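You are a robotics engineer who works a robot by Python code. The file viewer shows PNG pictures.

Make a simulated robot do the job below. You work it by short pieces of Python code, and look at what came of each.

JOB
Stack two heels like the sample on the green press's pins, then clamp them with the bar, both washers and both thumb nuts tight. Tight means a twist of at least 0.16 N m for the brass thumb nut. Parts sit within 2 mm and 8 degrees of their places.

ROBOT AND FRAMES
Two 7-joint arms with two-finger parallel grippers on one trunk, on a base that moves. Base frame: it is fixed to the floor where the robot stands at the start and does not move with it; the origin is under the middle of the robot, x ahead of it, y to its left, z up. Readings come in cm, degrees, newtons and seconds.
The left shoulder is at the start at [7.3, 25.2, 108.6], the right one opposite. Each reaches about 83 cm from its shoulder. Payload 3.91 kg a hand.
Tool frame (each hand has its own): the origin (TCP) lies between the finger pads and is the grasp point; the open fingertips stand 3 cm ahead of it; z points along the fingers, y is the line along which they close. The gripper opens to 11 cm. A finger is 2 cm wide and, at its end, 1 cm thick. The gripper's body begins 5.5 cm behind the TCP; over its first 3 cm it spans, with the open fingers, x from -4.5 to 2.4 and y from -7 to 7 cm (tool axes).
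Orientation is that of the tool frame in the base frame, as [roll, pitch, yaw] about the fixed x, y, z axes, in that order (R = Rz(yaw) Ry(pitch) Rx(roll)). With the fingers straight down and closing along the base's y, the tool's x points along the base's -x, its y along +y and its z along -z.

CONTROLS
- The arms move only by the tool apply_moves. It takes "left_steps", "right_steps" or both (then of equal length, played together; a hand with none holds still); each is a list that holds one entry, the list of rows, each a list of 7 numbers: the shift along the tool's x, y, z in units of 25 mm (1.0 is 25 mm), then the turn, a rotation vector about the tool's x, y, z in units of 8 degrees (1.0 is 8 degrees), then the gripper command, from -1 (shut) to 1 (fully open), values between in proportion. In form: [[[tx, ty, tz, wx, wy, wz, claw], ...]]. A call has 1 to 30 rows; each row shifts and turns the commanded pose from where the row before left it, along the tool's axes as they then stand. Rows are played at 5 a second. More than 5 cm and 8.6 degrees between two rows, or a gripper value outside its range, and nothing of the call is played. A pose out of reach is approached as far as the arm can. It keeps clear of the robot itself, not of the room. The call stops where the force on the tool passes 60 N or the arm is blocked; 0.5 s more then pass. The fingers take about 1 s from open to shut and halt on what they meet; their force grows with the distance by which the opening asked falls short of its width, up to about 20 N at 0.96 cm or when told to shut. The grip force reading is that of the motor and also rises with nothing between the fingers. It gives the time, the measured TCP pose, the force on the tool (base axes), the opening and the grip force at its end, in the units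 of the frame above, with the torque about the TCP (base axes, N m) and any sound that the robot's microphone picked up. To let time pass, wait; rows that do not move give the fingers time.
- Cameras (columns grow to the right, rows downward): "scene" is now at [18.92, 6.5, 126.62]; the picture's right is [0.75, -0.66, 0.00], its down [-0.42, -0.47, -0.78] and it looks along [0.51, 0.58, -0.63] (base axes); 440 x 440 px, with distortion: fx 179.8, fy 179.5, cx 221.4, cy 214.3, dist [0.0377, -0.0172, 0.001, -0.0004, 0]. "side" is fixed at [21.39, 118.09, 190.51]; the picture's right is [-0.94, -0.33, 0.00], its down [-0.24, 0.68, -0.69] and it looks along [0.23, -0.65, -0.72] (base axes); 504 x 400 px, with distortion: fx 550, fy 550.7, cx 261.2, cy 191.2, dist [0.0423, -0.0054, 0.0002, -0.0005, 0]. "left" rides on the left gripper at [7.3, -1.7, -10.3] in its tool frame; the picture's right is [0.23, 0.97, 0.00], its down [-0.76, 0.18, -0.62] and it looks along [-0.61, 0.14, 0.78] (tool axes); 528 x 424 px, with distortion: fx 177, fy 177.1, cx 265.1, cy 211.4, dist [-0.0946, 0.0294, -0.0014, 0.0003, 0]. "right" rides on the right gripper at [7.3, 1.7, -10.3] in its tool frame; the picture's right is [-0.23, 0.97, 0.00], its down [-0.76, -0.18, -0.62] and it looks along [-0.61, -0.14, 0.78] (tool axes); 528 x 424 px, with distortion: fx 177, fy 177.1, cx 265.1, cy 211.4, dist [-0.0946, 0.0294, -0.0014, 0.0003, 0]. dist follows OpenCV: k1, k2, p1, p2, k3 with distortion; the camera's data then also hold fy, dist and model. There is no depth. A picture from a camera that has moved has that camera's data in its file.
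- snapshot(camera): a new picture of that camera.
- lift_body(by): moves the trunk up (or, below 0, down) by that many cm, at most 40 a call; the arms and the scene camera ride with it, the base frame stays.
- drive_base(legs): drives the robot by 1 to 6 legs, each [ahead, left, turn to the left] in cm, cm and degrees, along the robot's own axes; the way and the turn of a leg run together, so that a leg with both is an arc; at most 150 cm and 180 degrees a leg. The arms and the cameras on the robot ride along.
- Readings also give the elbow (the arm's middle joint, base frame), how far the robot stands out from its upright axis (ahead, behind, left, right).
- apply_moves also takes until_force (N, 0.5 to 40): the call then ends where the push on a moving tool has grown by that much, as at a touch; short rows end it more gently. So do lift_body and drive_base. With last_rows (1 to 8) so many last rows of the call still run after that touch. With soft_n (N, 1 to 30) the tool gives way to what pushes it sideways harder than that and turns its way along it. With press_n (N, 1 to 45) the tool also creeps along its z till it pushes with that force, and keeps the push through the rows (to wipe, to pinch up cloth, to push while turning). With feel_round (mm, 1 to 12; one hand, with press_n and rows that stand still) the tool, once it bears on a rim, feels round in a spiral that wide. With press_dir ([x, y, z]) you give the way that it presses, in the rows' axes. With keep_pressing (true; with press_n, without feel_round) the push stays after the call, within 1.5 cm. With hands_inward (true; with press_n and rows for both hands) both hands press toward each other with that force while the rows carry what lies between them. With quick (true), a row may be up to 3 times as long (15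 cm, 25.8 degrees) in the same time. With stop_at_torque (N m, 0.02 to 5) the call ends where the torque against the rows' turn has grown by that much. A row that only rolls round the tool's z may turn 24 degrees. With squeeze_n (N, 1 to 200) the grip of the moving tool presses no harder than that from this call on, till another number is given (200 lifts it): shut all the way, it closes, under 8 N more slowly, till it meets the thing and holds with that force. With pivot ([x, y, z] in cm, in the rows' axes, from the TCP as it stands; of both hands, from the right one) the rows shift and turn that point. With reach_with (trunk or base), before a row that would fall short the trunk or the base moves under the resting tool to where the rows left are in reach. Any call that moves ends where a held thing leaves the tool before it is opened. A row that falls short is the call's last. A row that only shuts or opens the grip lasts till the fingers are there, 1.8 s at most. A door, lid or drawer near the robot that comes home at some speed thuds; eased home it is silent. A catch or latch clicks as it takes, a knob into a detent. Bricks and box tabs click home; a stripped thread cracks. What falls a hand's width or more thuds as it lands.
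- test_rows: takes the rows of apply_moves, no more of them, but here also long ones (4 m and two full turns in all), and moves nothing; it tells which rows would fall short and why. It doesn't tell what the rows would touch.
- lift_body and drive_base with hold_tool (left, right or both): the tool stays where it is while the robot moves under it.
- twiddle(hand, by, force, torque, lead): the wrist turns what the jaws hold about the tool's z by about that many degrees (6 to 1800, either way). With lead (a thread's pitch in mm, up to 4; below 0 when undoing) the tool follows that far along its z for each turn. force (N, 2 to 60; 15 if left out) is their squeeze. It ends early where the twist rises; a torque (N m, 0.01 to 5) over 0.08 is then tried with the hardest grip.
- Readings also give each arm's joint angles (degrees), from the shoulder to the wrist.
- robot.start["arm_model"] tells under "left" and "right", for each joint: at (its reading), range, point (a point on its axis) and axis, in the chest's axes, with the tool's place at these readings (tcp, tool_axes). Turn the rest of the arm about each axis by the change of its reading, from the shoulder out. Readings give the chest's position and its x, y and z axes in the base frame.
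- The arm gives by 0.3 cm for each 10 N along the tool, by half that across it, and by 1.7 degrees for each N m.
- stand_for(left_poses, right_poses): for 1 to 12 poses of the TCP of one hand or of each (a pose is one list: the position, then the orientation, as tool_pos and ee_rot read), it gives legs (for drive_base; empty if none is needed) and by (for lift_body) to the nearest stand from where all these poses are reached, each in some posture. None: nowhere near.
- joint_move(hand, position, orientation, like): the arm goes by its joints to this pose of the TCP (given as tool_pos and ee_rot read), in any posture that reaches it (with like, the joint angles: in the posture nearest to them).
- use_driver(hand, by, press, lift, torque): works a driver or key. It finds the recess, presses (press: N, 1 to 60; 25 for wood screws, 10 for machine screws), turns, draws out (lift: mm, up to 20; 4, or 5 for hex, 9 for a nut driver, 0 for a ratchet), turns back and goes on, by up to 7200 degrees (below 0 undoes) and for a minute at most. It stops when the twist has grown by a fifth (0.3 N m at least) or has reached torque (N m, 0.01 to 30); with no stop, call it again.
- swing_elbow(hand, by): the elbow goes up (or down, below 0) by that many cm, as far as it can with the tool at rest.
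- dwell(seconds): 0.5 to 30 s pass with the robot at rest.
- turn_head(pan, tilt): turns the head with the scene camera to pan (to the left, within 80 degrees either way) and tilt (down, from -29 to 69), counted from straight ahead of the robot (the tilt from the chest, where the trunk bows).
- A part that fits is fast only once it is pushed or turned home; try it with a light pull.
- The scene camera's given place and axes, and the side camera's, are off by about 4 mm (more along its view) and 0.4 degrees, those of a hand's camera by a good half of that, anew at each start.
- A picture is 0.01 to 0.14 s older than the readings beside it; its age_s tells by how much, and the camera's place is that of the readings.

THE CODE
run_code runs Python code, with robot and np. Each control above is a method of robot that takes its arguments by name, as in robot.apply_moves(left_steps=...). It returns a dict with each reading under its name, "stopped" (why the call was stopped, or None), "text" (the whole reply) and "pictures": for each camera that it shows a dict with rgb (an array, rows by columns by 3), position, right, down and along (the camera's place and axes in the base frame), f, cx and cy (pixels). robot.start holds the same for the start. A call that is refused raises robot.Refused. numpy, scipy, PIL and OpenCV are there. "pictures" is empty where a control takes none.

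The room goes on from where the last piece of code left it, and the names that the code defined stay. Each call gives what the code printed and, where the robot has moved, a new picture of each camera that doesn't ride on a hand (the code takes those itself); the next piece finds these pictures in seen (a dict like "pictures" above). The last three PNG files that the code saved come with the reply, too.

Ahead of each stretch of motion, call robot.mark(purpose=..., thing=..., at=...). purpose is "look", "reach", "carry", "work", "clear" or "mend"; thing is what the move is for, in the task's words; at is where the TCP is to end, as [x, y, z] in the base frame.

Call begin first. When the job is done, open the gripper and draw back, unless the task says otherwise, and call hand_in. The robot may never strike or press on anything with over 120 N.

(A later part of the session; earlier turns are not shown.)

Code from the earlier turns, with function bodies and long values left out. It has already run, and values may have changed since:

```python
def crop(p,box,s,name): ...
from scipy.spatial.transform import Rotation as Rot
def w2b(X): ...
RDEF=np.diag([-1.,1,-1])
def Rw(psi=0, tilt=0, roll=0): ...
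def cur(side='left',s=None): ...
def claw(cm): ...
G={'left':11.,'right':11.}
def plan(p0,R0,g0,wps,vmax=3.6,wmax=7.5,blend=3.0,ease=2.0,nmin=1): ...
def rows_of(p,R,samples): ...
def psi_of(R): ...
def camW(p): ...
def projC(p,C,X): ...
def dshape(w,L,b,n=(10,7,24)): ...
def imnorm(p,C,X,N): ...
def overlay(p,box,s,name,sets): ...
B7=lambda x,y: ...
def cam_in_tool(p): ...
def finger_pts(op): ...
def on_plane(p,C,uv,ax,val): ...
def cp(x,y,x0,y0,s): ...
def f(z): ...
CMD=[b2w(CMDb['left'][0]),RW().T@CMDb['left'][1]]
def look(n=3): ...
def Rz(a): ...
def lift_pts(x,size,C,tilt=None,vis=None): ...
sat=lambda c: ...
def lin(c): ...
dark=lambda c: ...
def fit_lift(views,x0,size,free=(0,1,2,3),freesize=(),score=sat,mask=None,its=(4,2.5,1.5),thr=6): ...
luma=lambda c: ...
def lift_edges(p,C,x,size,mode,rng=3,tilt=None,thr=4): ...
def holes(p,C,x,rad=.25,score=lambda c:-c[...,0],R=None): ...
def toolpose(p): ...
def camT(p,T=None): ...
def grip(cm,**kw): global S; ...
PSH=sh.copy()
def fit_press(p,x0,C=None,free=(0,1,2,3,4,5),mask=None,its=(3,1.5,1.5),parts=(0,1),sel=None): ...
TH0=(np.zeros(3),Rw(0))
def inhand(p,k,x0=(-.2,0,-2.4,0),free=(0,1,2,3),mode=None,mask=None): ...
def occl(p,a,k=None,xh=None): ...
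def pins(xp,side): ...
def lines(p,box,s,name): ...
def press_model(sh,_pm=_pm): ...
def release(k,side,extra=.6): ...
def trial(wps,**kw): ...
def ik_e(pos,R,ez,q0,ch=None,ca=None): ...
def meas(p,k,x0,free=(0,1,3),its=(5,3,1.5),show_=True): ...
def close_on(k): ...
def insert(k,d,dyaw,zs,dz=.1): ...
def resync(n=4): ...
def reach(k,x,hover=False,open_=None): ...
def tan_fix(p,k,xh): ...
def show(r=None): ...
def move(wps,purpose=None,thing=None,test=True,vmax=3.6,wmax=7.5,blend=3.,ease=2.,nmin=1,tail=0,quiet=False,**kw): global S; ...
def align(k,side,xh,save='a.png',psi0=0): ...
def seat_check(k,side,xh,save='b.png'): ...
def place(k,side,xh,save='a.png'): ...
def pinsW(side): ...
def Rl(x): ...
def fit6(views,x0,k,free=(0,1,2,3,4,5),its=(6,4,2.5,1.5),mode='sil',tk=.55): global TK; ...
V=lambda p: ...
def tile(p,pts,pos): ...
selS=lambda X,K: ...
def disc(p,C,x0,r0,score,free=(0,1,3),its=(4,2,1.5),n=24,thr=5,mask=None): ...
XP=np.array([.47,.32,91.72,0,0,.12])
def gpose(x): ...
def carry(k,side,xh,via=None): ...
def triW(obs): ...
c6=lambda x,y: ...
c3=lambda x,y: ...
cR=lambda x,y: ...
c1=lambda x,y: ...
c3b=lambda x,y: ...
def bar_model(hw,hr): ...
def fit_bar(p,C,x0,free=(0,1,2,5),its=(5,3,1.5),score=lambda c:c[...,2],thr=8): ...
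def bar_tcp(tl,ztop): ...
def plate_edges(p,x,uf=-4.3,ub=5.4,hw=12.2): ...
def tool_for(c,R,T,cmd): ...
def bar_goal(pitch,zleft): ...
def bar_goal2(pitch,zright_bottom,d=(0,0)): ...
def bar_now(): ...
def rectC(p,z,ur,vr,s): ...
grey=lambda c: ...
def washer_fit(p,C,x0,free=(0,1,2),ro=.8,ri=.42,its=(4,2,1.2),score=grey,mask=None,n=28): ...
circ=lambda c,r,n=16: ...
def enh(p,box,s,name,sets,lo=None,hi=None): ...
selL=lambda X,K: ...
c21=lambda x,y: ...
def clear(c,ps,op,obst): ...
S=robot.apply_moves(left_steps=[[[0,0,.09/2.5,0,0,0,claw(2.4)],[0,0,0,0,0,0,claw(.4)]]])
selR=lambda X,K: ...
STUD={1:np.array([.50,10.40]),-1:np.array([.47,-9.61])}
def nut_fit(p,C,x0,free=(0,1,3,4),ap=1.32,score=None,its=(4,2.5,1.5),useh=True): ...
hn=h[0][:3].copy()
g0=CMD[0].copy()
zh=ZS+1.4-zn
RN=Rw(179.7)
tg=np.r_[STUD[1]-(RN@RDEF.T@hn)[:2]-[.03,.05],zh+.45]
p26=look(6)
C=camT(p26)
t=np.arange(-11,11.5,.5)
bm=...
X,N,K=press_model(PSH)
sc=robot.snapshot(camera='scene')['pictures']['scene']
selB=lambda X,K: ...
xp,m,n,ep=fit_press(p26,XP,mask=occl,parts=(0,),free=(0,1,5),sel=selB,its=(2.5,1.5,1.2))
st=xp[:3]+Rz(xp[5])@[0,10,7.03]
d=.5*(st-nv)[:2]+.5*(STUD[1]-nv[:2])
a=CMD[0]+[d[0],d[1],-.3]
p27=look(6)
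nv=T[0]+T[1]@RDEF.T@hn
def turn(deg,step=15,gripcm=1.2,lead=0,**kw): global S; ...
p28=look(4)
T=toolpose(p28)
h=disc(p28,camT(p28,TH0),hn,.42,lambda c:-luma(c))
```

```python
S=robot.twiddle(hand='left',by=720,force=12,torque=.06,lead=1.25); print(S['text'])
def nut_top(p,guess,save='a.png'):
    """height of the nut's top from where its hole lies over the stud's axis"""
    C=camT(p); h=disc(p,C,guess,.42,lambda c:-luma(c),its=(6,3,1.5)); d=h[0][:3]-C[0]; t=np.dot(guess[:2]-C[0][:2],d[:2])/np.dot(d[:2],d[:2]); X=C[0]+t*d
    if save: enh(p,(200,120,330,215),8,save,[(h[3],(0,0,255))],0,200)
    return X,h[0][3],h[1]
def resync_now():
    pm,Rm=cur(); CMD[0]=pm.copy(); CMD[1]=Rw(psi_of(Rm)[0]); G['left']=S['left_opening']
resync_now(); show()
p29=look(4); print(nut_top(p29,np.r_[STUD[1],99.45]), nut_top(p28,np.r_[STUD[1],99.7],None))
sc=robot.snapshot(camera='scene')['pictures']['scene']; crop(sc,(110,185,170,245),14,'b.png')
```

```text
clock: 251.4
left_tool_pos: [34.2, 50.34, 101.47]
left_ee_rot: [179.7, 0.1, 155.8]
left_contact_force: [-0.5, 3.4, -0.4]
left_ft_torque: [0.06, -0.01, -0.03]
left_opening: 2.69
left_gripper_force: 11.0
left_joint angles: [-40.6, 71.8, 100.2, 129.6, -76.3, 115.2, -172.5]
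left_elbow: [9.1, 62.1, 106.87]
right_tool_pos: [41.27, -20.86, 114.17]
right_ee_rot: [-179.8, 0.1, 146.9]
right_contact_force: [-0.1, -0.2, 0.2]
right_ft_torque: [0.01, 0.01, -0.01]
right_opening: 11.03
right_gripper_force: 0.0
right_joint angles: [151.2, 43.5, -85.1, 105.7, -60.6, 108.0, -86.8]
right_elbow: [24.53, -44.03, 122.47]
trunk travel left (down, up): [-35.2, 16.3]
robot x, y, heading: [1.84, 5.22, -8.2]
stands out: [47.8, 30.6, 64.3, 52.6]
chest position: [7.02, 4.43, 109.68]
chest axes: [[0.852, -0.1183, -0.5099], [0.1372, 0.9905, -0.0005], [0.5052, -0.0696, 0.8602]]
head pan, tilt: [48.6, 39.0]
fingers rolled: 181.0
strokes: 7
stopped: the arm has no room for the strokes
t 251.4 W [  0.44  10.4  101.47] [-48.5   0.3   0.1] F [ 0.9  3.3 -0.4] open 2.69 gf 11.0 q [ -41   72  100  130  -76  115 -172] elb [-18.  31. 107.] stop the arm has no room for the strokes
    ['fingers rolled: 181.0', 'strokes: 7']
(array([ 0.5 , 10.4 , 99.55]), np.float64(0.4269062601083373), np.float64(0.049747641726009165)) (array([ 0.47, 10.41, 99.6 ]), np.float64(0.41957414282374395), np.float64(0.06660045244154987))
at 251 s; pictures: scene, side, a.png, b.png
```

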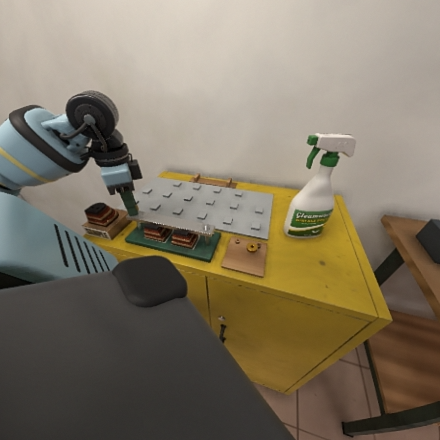

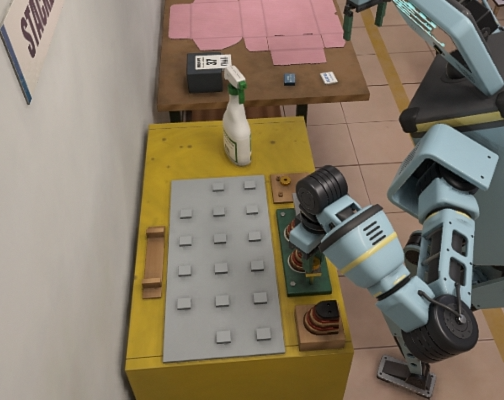

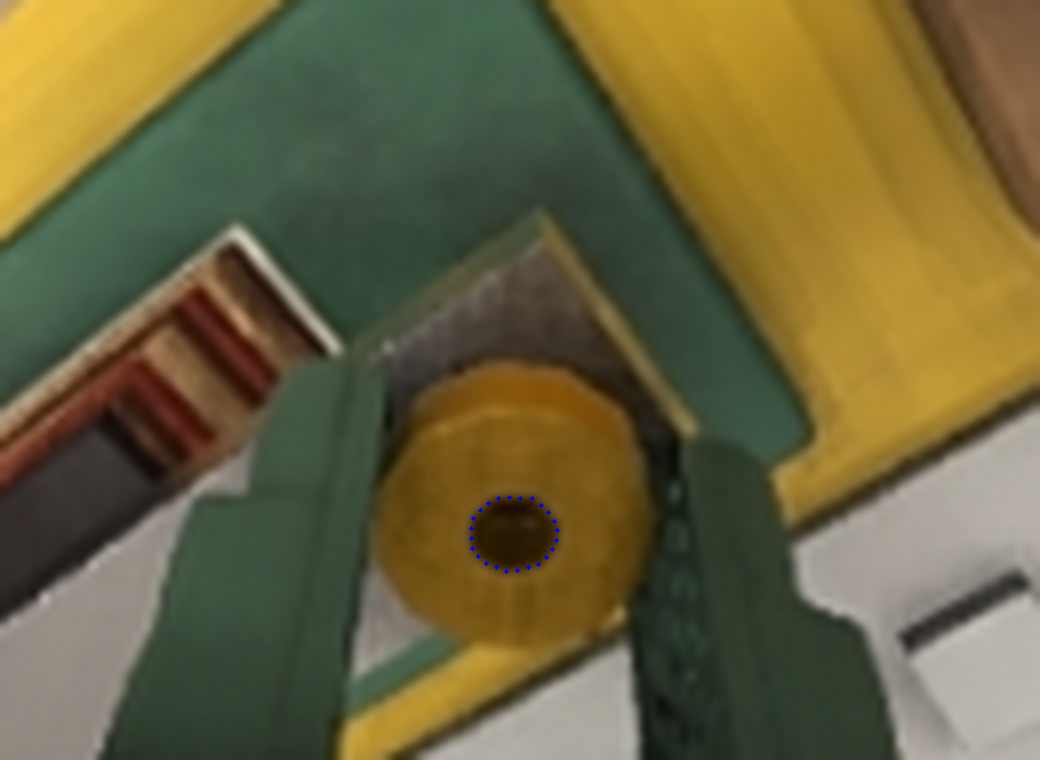

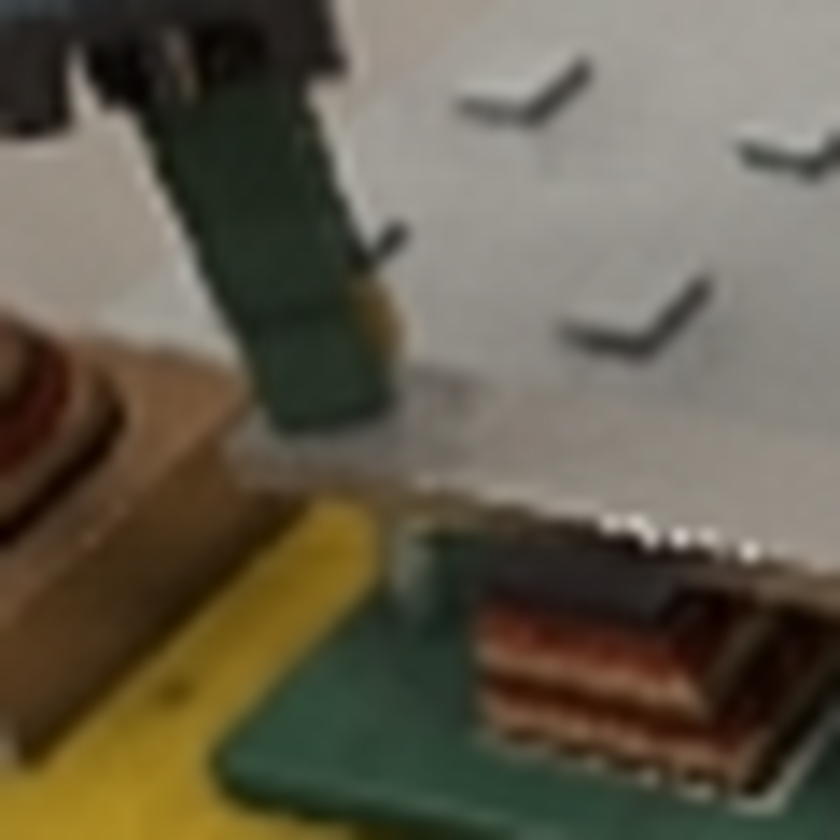

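```python
print(nut_top(p27,np.r_[STUD[1],99.75],None))
def rollrows(deg,g,lead=0,step=24):
    n=int(np.ceil(abs(deg)/step)); return [[0,0,lead*deg/360/n/2.5,0,0,deg/n/8,claw(g)]]*n
for back in (300,270,240):
    try: print(back,robot.test_rows(left_steps=[rollrows(-back,3.6)+rollrows(back-12,1.2,.125)])['text'][:400])
    except Exception as e: print(back,'refused',e)
q=np.array(S['left_joint angles']); CH=np.array(S['chest position']); CA=np.array(S['chest axes']).T
for ez in (107,110,113,116,120):
    q,e=ik_e([.5,10.4,101.4],Rw(90),ez,q); print(ez,q.round(),round(e,2))
```

```text
(array([ 0.51, 10.36, 99.7 ]), np.float64(0.44796144472366706), np.float64(0.14027603479140277))
300 every row is in reach
270 every row is in reach
240 every row is in reach
107 [-43.  72. 102. 130. -76. 114. -34.] 0.0
110 [-60.  70. 115. 130. -74. 108. -36.] 0.0
113 [-74.  67. 124. 130. -72. 102. -38.] 0.0
116 [-85.  63. 131. 130. -70.  96. -40.] 0.0
120 [-96.  58. 137. 130. -67.  89. -43.] 0.0
at 251 s; pictures: scene, side
```

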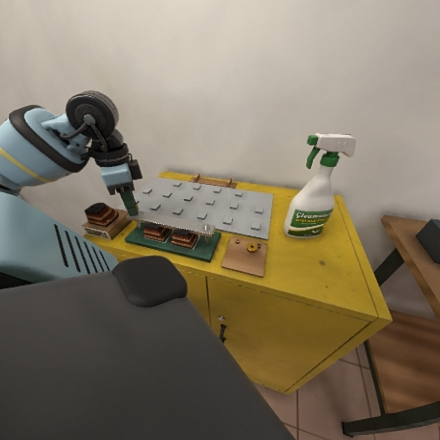

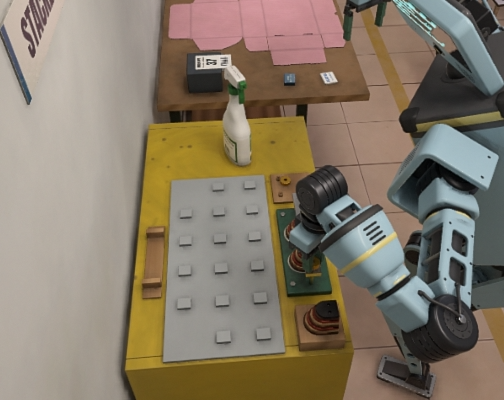

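```python
p=look(3)
from PIL import Image
Image.fromarray(np.clip(p['rgb'],0,255).astype(np.uint8)).resize((1056,848)).save('b.png')
print(nut_top(p,np.r_[STUD[1],99.55],'a.png'))
sc=robot.snapshot(camera='scene')['pictures']['scene']
crop(sc,(110,170,240,280),7,'c.png')
```

```text
(array([ 0.5 , 10.4 , 99.55]), np.float64(0.4237821953849181), np.float64(0.05464734026195542))
at 251 s; pictures: b.png, a.png, c.png
```

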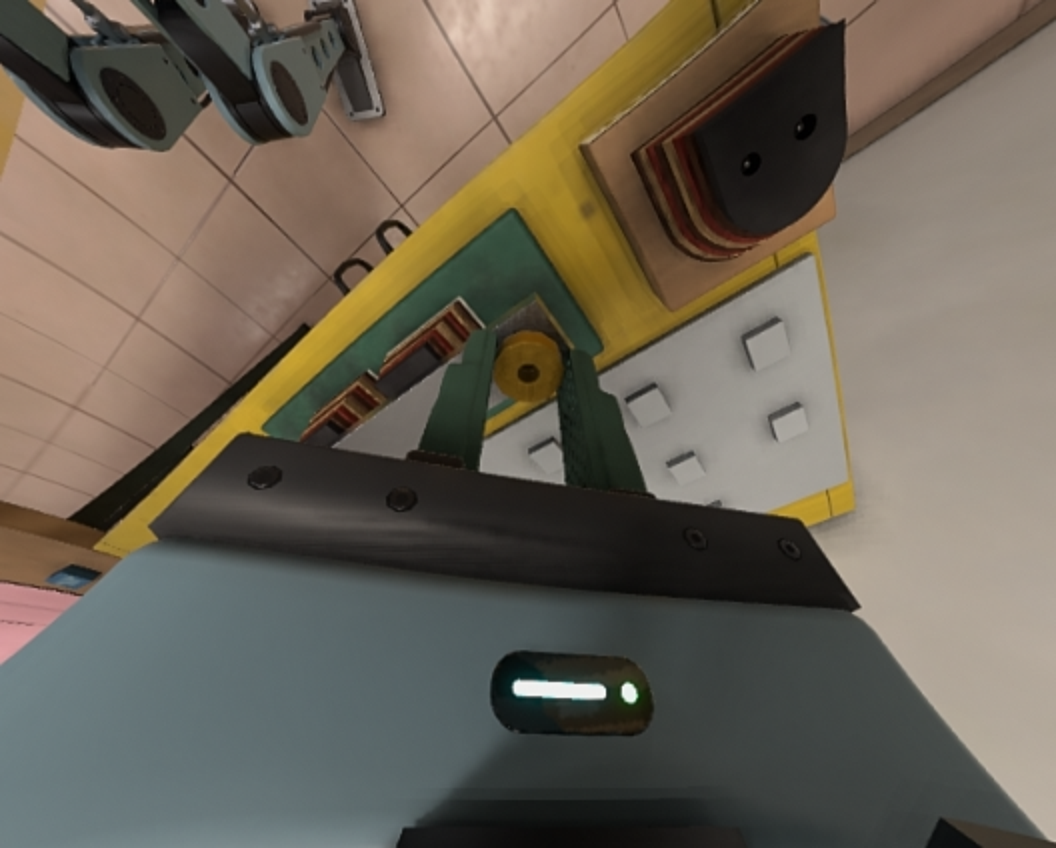

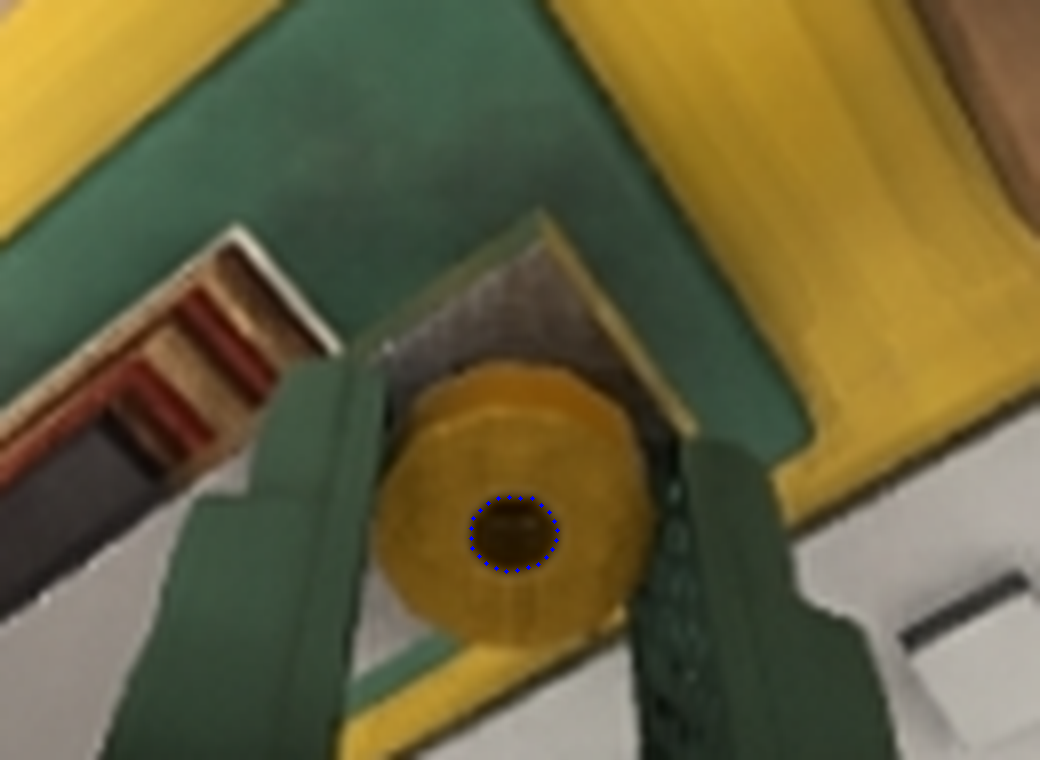

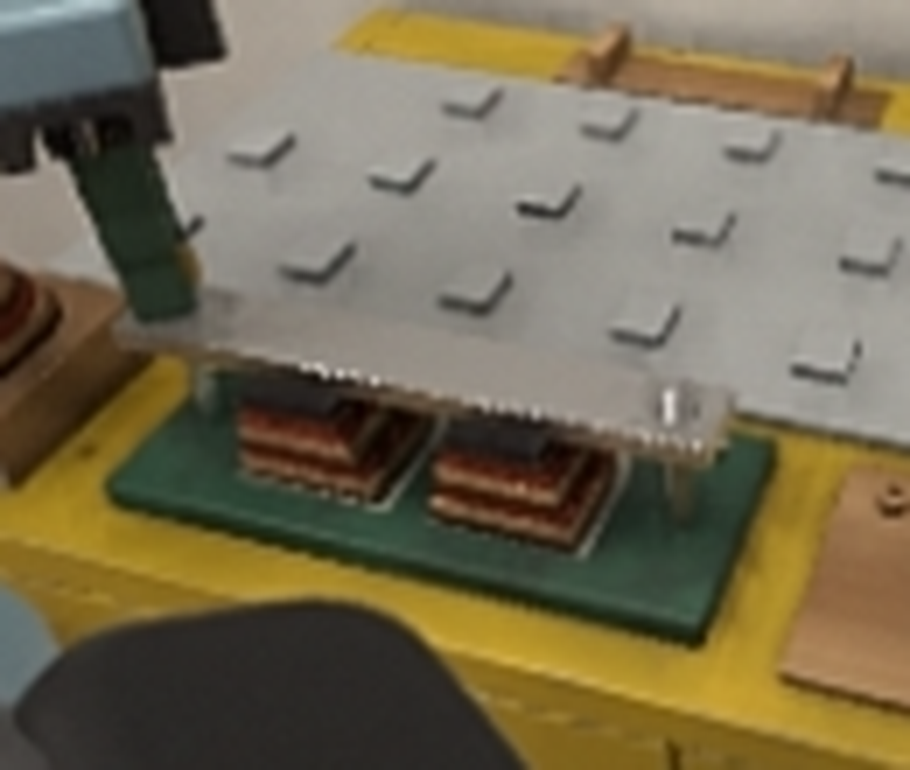

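```python
def back(deg,shiftW=(0,0,0),g=3.6,close=True,**kw):
    global S
    rr=[list(r) for r in rollrows(-deg,g)]
    R=CMD[1].copy(); n=len(rr); sh=np.array(shiftW,float)/n
    for r in rr:
        d=R.T@sh/2.5; r[0],r[1],r[2]=[float(x) for x in d]
        R=R@Rot.from_rotvec([0,0,np.radians(r[5]*8)]).as_matrix()
    rows=[[0,0,0,0,0,0,claw(g)]]+rr+([[0,0,0,0,0,0,claw(1.2)]] if close else [])
    t=robot.test_rows(left_steps=[rows])['text']
    if 'every row' not in t: raise Exception(t)
    S=robot.apply_moves(left_steps=[rows],**kw); G['left']=1.2 if close else g
    if S['stopped']: resync_now()
    else: CMD[0]=CMD[0]+np.array(shiftW,float); CMD[1]=R
    show(); print('    torque',S['left_ft_torque'])
def fwd(deg,lead=.125,tq=.06,step=24,**kw):
    global S
    rows=rollrows(deg,1.2,lead,step)
    t=robot.test_rows(left_steps=[rows])['text']
    if 'every row' not in t: raise Exception(t)
    S=robot.apply_moves(left_steps=[rows],stop_at_torque=tq,**kw); G['left']=1.2
    if S['stopped']:
        pm,Rm=cur(); CMD[0]=np.r_[CMD[0][:2],pm[2]]; CMD[1]=Rw(psi_of(Rm)[0]-.25)
    else:
        CMD[0]=CMD[0]-[0,0,lead*deg/360]; CMD[1]=CMD[1]@Rot.from_rotvec([0,0,np.radians(deg)]).as_matrix()
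    show(); print('    torque',S['left_ft_torque'])
robot.mark(purpose='work',thing='left thumb nut',at=[float(x) for x in np.round(w2b([.5,10.42,101.0]),1)])
back(300,(0.03,0.05,-0.08),squeeze_n=200)
p=look(3); print(nut_top(p,np.r_[STUD[1],99.55],'a.png'))
fwd(288)
p=look(3); print(nut_top(p,np.r_[STUD[1],99.45],'b.png'))
```

```text
t 255.4 W [  0.51  10.43 101.34] [-108.9    0.3    0.3] F [-0.4  1.1  0.5] open 2.55 gf 20.5 q [-52  71 109 130 -75 111 126] elb [-18.  32. 109.] stop None
    torque [-0.01, 0.01, 0.08]
(array([ 0.54, 10.4 , 99.56]), np.float64(0.4195502160828911), np.float64(0.11990964626999429))
t 258.3 W [  0.51  10.48 101.23] [-37.1   0.4  -0. ] F [0.7 1.6 0.5] open 2.55 gf 20.4 q [ -39   71   98  130  -77  115 -161] elb [-17.  32. 106.] stop None
    torque [-0.2, -0.04, 0.01]
(array([ 0.52, 10.44, 99.48]), np.float64(0.4208827789720602), np.float64(0.0486493415396769))
at 258 s; pictures: scene, side, a.png, b.png
```

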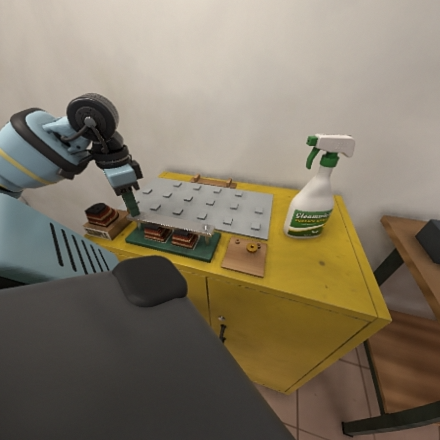

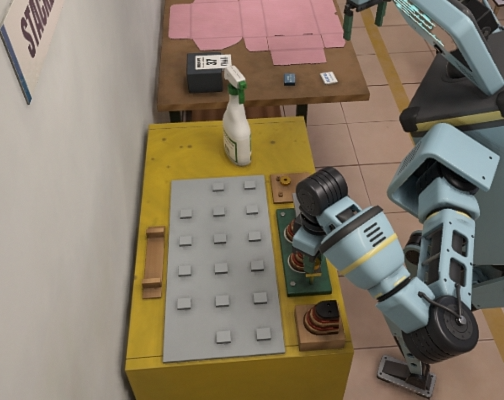

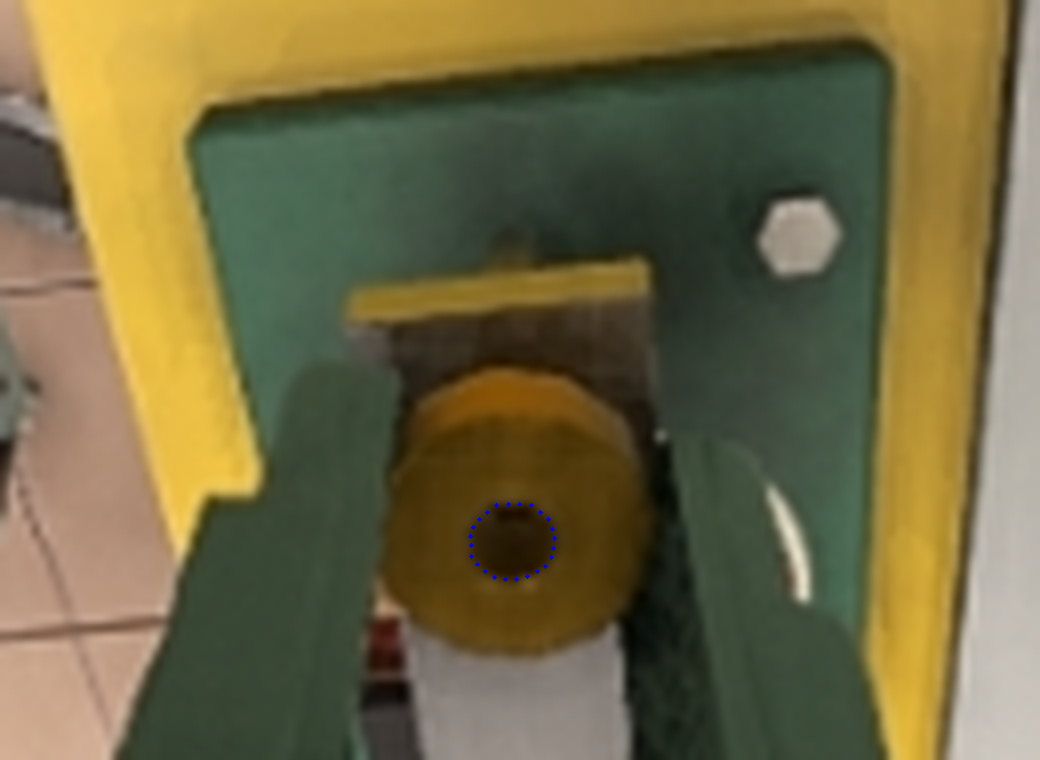

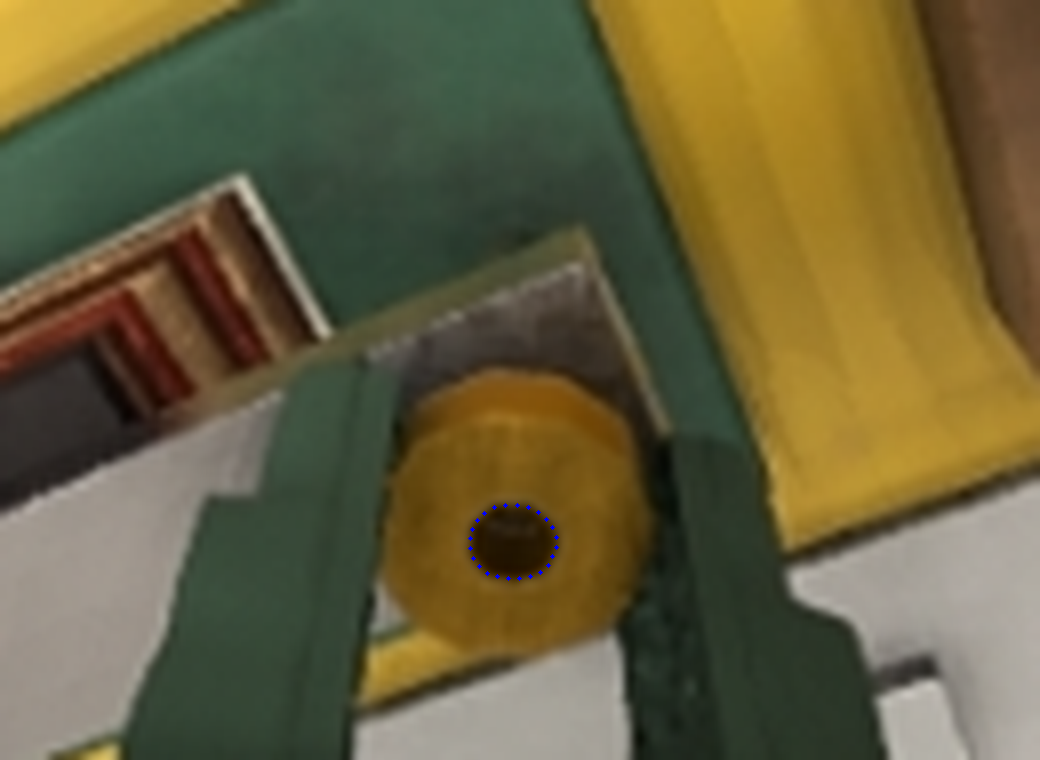

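```python
z=99.47
for k in range(3):
    back(300)
    if S['stopped']: break
    fwd(300,tq=.07)
    z-=.104
    p=look(3); print('  nut top',nut_top(p,np.r_[STUD[1],z],'b.png'))
    if S['stopped'] or abs(S['left_contact_force'][2])>6: break
```

```text
t 262.2 W [  0.49  10.26 101.11] [-96.6   0.2   0.1] F [-0.2  0.6  0.6] open 2.68 gf 19.9 q [-56  70 112 130 -75 109 138] elb [-19.  32. 110.] stop None
    torque [-0.02, -0.04, 0.04]
t 265.2 W [  0.64  10.37 101.09] [-36.9   0.4   0.2] F [2.2 1.7 3.5] open 2.67 gf 20.1 q [ -40   72   99  130  -77  115 -161] elb [-17.  32. 107.] stop None
    torque [-0.11, 0.0, 0.03]
  nut top (array([ 0.51, 10.43, 99.36]), np.float64(0.4230417395444248), np.float64(0.02889775685486781))
t 269.4 W [  0.47  10.38 101.09] [-96.8   0.    0.3] F [-0.1  0.4  0.6] open 2.68 gf 19.9 q [-54  70 109 130 -76 110 137] elb [-18.  32. 109.] stop None
    torque [0.01, 0.01, 0.01]
t 272.6 W [  0.55  10.46 100.98] [-37.    0.3   0.2] F [ 0.8 -0.   0.4] open 2.68 gf 19.8 q [ -38   71   97  130  -78  115 -161] elb [-17.  31. 106.] stop None
    torque [0.01, 0.02, 0.03]
  nut top (array([ 0.52, 10.46, 99.27]), np.float64(0.42260972554443194), np.float64(0.05890185556846283))
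t 276.5 W [  0.52  10.48 101.01] [-96.9   0.4   0.2] F [-0.4  0.1  0.3] open 2.55 gf 19.6 q [-55  70 110 130 -76 109 137] elb [-19.  32. 109.] stop None
    torque [0.03, -0.03, -0.05]
t 279.2 W [  0.52  10.48 100.93] [39.2  0.5  0.2] F [-0.3  0.3  1.2] open 2.55 gf 19.9 q [-43  71 101 130 -77 114 -86] elb [-18.  32. 107.] stop stopped in row 12 (left hand): the torque grew by the amount asked; the commanded pose is now the measured one
    ['stopped in row 12 (left hand): the torque grew by the amount asked; the commanded pose is now the measured one']
    torque [0.05, 0.02, -0.18]
  nut top (array([ 0.46, 10.43, 99.26]), np.float64(0.42272219728178034), np.float64(0.042140965682198626))
at 279 s; pictures: scene, side, b.png
```

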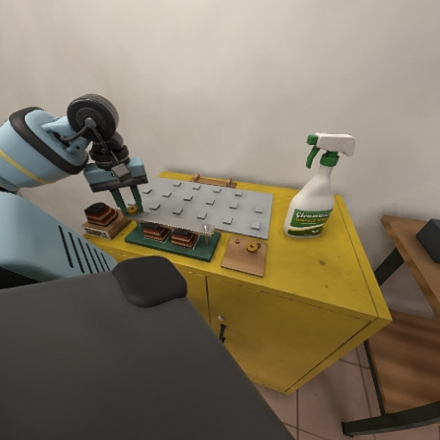

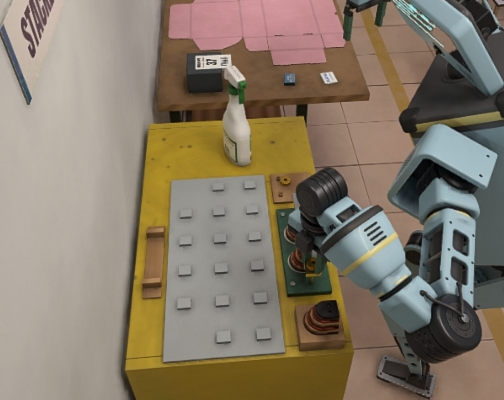

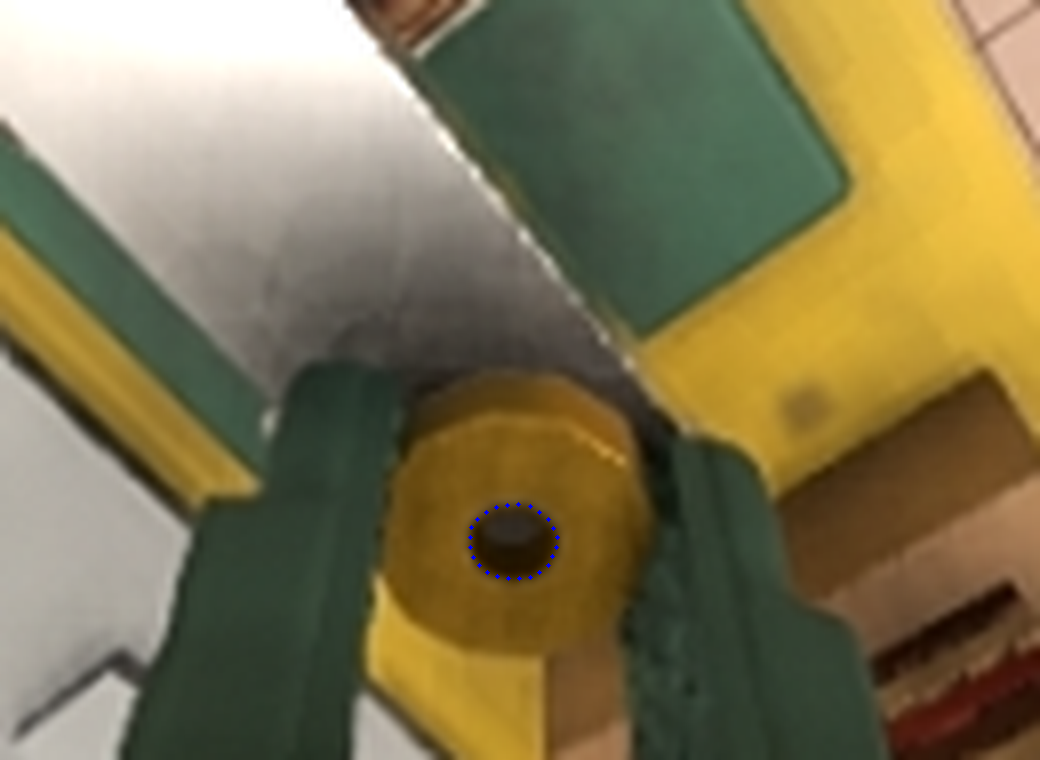

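```python
print(S['text'])
for i in range(4):
    r=robot.snapshot(camera='scene'); print(r.get('clock'),r.get('left_ft_torque'),r.get('left_contact_force'))
ims=[robot.snapshot(camera='scene')['pictures']['scene']['rgb'].astype(float) for i in range(8)]
sc=dict(r['pictures']['scene']); sc['rgb']=np.mean(ims,0).astype(np.uint8)
crop(sc,(115,190,175,240),16,'a.png')
crop(sc,(110,170,240,280),7,'c.png')
Image.fromarray(np.clip(p['rgb'],0,255).astype(np.uint8)).resize((1056,848)).save('b.png')
```

```text
clock: 279.2
left_tool_pos: [34.24, 50.45, 100.93]
left_ee_rot: [-179.9, 0.5, -116.5]
left_contact_force: [-0.4, 0.2, 1.2]
left_ft_torque: [0.05, 0.02, -0.18]
left_opening: 2.55
left_gripper_force: 19.9
left_joint angles: [-42.8, 71.1, 101.0, 130.0, -76.8, 113.6, -85.5]
left_elbow: [8.85, 62.53, 106.79]
right_tool_pos: [41.25, -20.79, 114.17]
right_ee_rot: [-179.8, 0.1, 146.9]
right_contact_force: [-0.6, 0.6, -0.3]
right_ft_torque: [0.03, 0.03, -0.01]
right_opening: 11.03
right_gripper_force: 0.1
right_joint angles: [151.7, 43.5, -85.6, 105.6, -60.3, 107.8, -87.0]
right_elbow: [24.42, -44.21, 122.59]
left joints allow a turn about the tool's z of: [80.0, -260.0]
trunk travel left (down, up): [-34.9, 16.5]
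robot x, y, heading: [1.84, 5.21, -8.2]
stands out: [47.8, 30.6, 64.1, 52.6]
chest position: [7.03, 4.31, 109.76]
chest axes: [[0.8517, -0.1182, -0.5105], [0.1374, 0.9905, 0.0], [0.5057, -0.0701, 0.8598]]
head pan, tilt: [48.6, 39.0]
stopped in row 12 (left hand): the torque grew by the amount asked; the commanded pose is now the measured one
None None None
None None None
None None None
None None None
at 279 s; pictures: a.png, c.png, b.png
```

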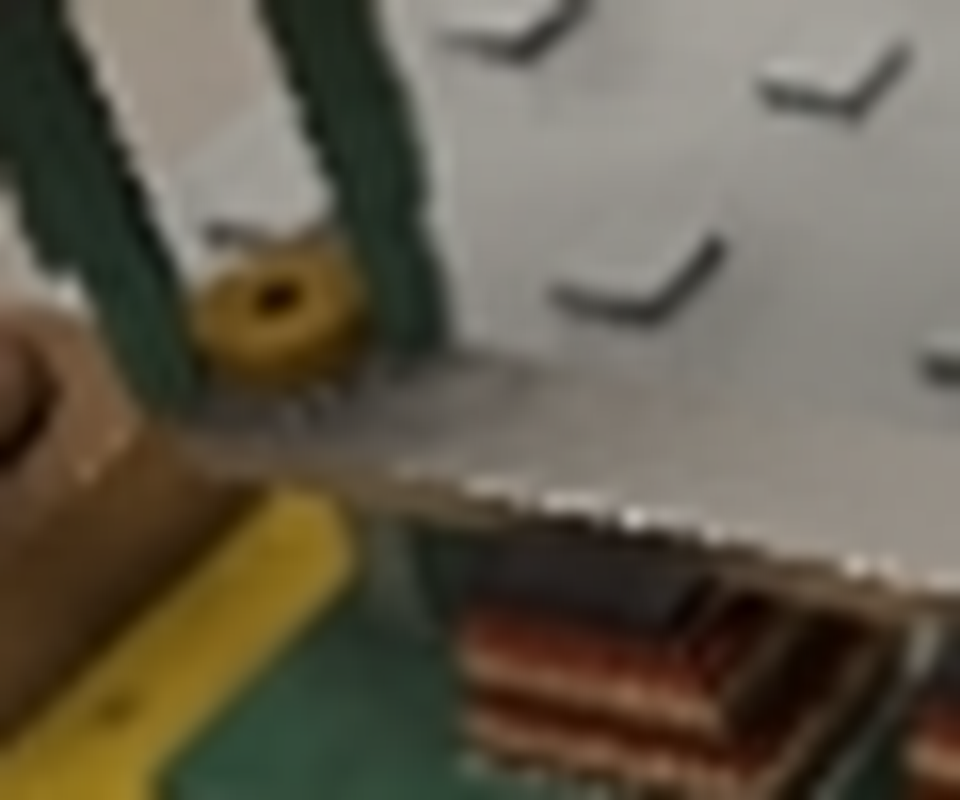

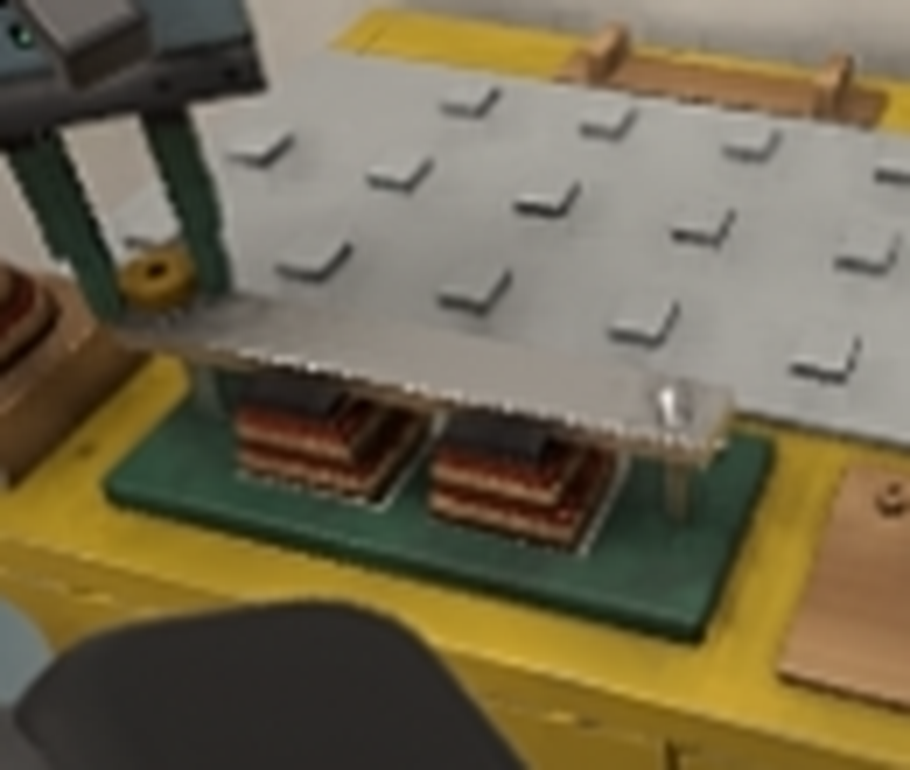

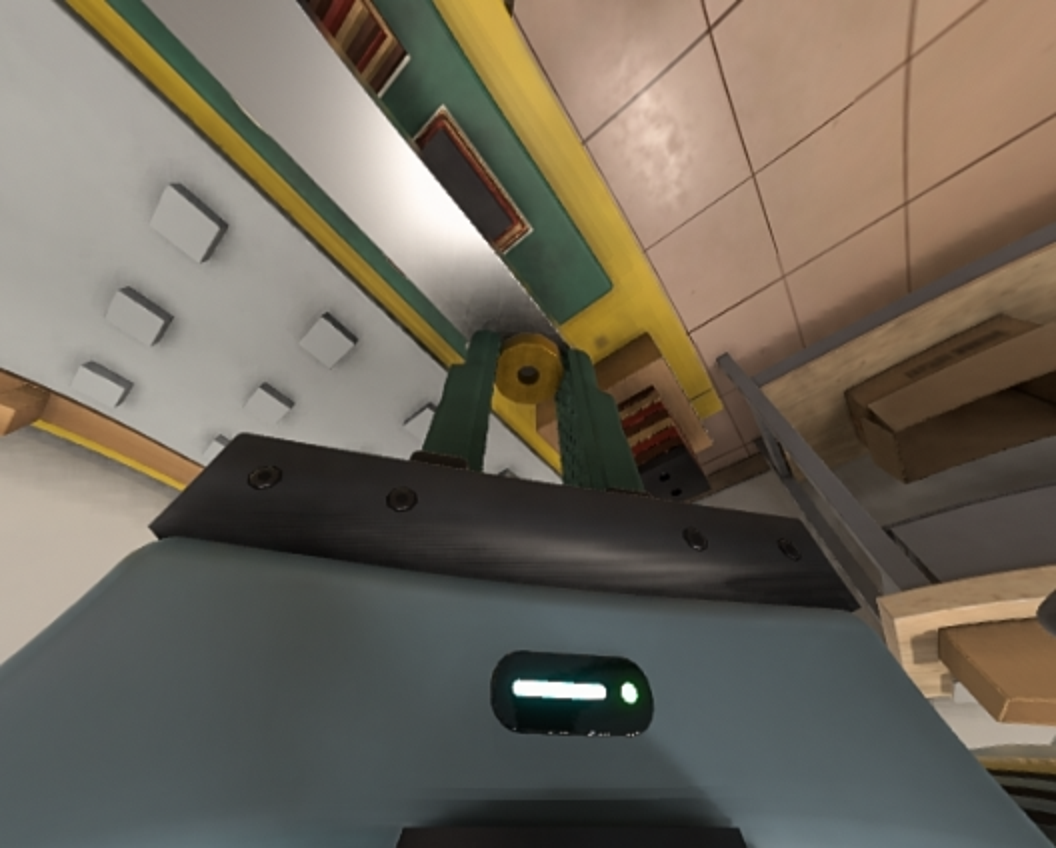

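```python
robot.mark(purpose='work',thing='left thumb nut',at=[float(x) for x in np.round(w2b(CMD[0]),1)])
def slow(deg,step=1.5,tq=None,hold=2):
    global S
    rows=rollrows(deg,1.2,0,step)+[[0,0,0,0,0,0,claw(1.2)]]*hold
    kw={'stop_at_torque':tq} if tq else {}
    S=robot.apply_moves(left_steps=[rows],**kw); pm,Rm=cur()
    if S['stopped']: CMD[1]=Rw(psi_of(Rm)[0])
    else: CMD[1]=CMD[1]@Rot.from_rotvec([0,0,np.radians(deg)]).as_matrix()
    show(); print('    torque',S['left_ft_torque'],{k:v for k,v in S.items() if 'mean' in k or 'sound' in k})
slow(4.5,1.5,tq=.42)
```

```text
t 281.0 W [  0.52  10.48 100.93] [35.   0.5  0.3] F [3.2 0.6 0.5] open 2.55 gf 19.8 q [-42  71 101 130 -77 114 -90] elb [-18.  32. 107.] stop None
    torque [0.03, -0.02, 0.21] {'left_mean force': [2.4, 1.52, 0.26], 'right_mean force': [-0.01, 0.11, -0.15]}
at 281 s; pictures: scene, side
```

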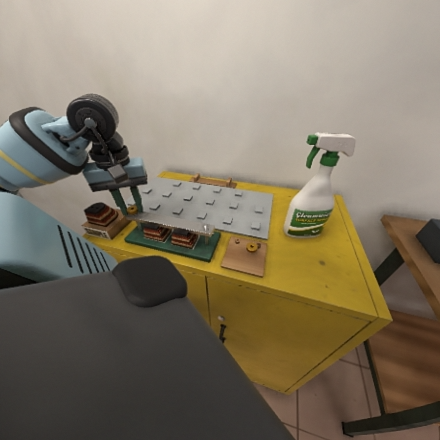

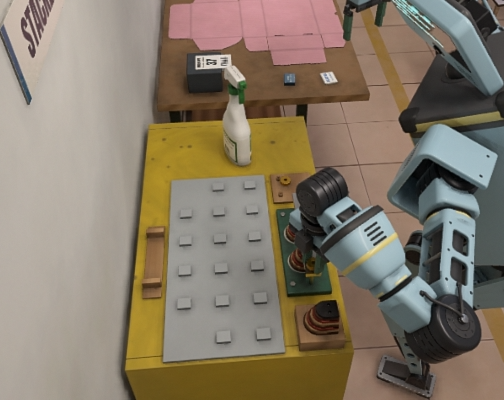

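```python
slow(6,1.5,tq=.10)
```

```text
t 283.1 W [  0.52  10.48 100.93] [29.4  0.4  0.2] F [-0.2 -0.1 -0.2] open 2.55 gf 20.4 q [-42  71 100 130 -77 114 -95] elb [-17.  32. 107.] stop None
    torque [0.01, 0.04, 0.22] {'left_mean force': [0.31, -0.55, 0.27], 'right_mean force': [-0.15, 0.09, 0.02]}
at 283 s; pictures: scene, side
```

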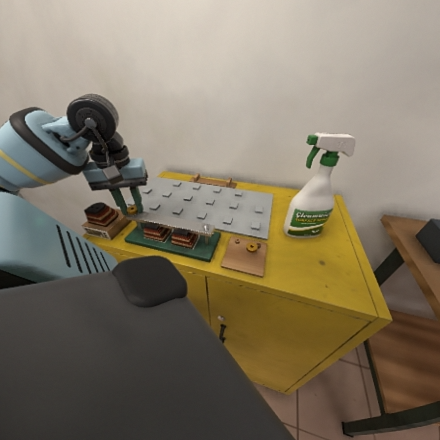

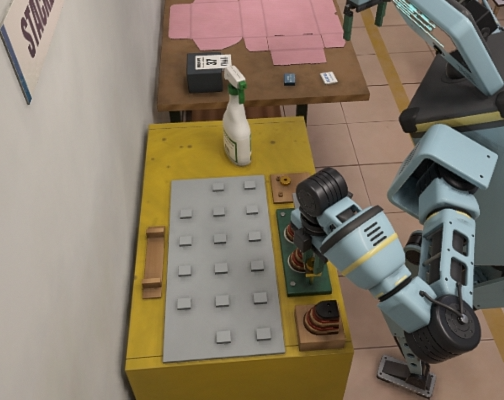

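```python
slow(12,2,tq=.09)
```

```text
t 284.7 W [  0.47  10.47 100.76] [20.2  0.3  0.1] F [-0.1 -0.1 -0.3] open 2.56 gf 20.1 q [ -40   71   99  130  -77  114 -104] elb [-18.  32. 107.] stop stopped in row 6 (left hand): the torque grew by the amount asked; the commanded pose is now the measured one
    ['stopped in row 6 (left hand): the torque grew by the amount asked; the commanded pose is now the measured one']
    torque [-0.03, -0.03, 0.0] {}
at 285 s; pictures: scene, side
```

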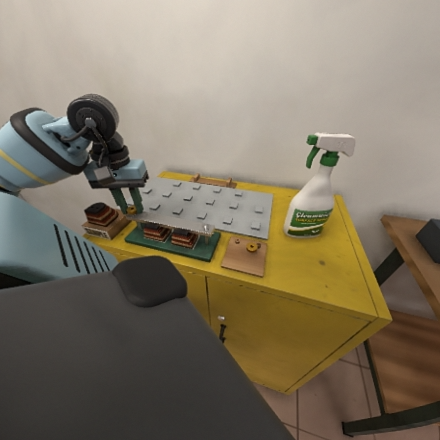

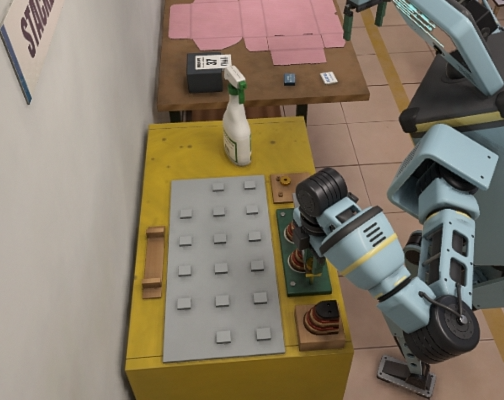

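```python
p=look(3); print(nut_top(p,np.r_[STUD[1],99.22],'b.png'))
CMD[0]=np.array([.48,10.45,100.9]); CMD[1]=Rw(psi_of(cur()[1])[0])
NA=np.array([2.57,-20.85])
wps=[(np.array([.48,10.45,103.8]),Rw(22),3.6),(np.array([2.0,-14.5,103.8]),Rw(140),3.6),(np.r_[NA-[.05,.1],101.5],Rw(158),3.6),(np.r_[NA-[.05,.1],97.],Rw(158),3.6)]
G0=G['left']; G['left']=3.6
sm=plan(CMD[0],CMD[1],3.6,wps,3.6,8.,2.,2.,1); rows=rows_of(CMD[0],CMD[1],sm)
print(len(rows),robot.test_rows(left_steps=[rows])['text'])
for s in sm: print(np.round(s[0],1),np.round(psi_of(s[1])[0]))
G['left']=G0
```

```text
(array([ 0.47, 10.44, 99.13]), np.float64(0.4199419799662112), np.float64(0.046668120257389464))
21 every row is in reach
[  0.5  10.4 101.8] 21.0
[  0.5   9.9 103.7] 24.0
[  0.6   8.3 103.8] 32.0
[  0.7   6.6 103.8] 40.0
[  0.8   5.  103.8] 48.0
[  0.9   3.3 103.8] 56.0
[  1.    1.6 103.8] 64.0
[  1.1  -0.1 103.8] 72.0
[  1.2  -1.8 103.8] 80.0
[  1.3  -3.5 103.8] 88.0
[  1.4  -5.1 103.8] 96.0
[  1.5  -6.8 103.8] 104.0
[  1.6  -8.5 103.8] 112.0
[  1.7 -10.2 103.8] 120.0
[  1.8 -11.9 103.8] 128.0
[  1.9 -13.6 103.8] 136.0
[  2.1 -15.8 103.3] 144.0
[  2.3 -18.6 102.3] 152.0
[  2.5 -20.8 100.6] 158.0
[  2.5 -21.   97.9] 158.0
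[  2.5 -21.   97. ] 158.0
at 285 s; pictures: scene, side, b.png
```

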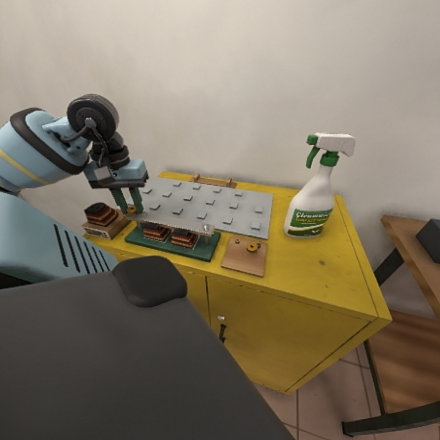

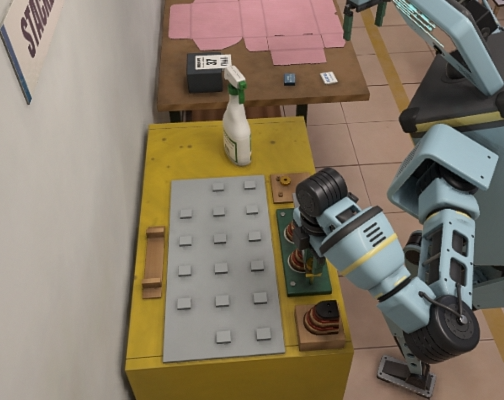

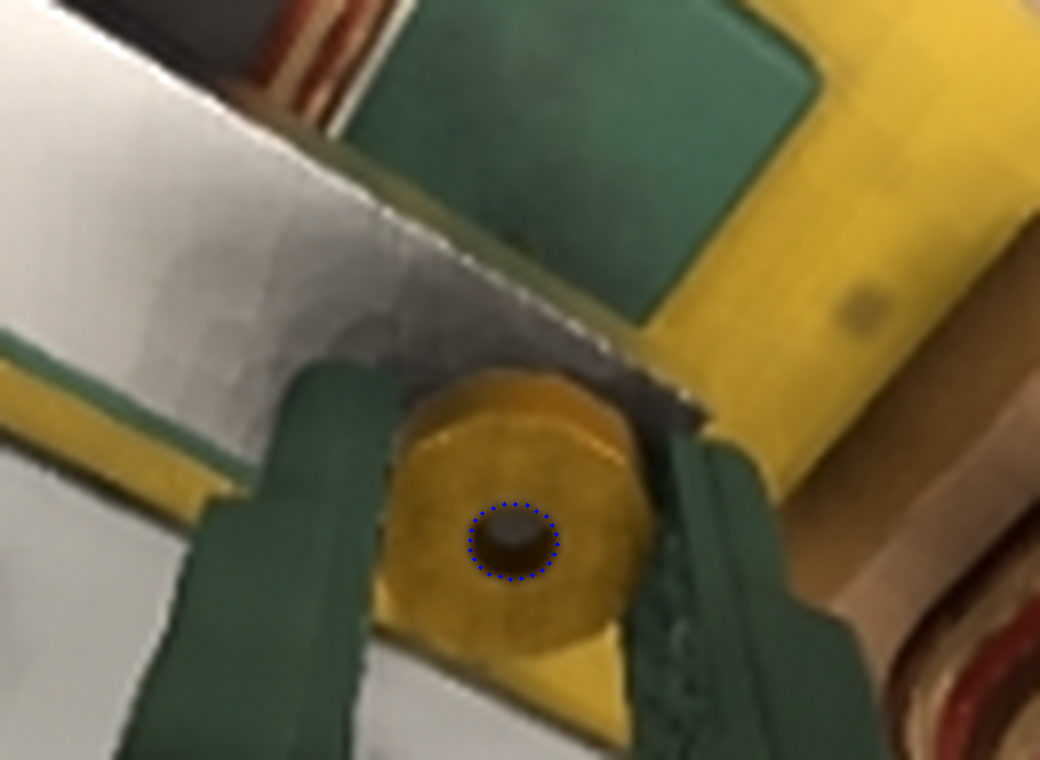

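```python
robot.mark(purpose='clear',thing='left thumb nut',at=[float(x) for x in np.round(w2b(wps[0][0]),1)])
grip(3.6)
move(wps,'reach','second thumb nut',wmax=8.,blend=2.)
p=look(3)
Image.fromarray(np.clip(p['rgb'],0,255).astype(np.uint8)).resize((1056,848)).save('b.png')
print(toolpose(p)[0])
```

```text
t 285.3 W [  0.47  10.47 100.76] [20.2  0.3  0.1] F [-0.   0.2  0.3] open 3.62 gf 0.1 q [ -40   71   99  130  -77  114 -104] elb [-18.  32. 107.] stop None
t 290.0 W [  2.49 -20.97  97.01] [157.8   0.    0.1] F [-0.2 -0.7  0.2] open 3.62 gf 0.0 q [-45 126  85 118 -79  92  74] elb [  3.  10. 114.] stop None
    meas-cmd [-0.03 -0.02  0.01] [ 0.09 -0.04 -0.17] 21 rows
[  2.49 -21.    97.02]
at 290 s; pictures: scene, side, b.png
```

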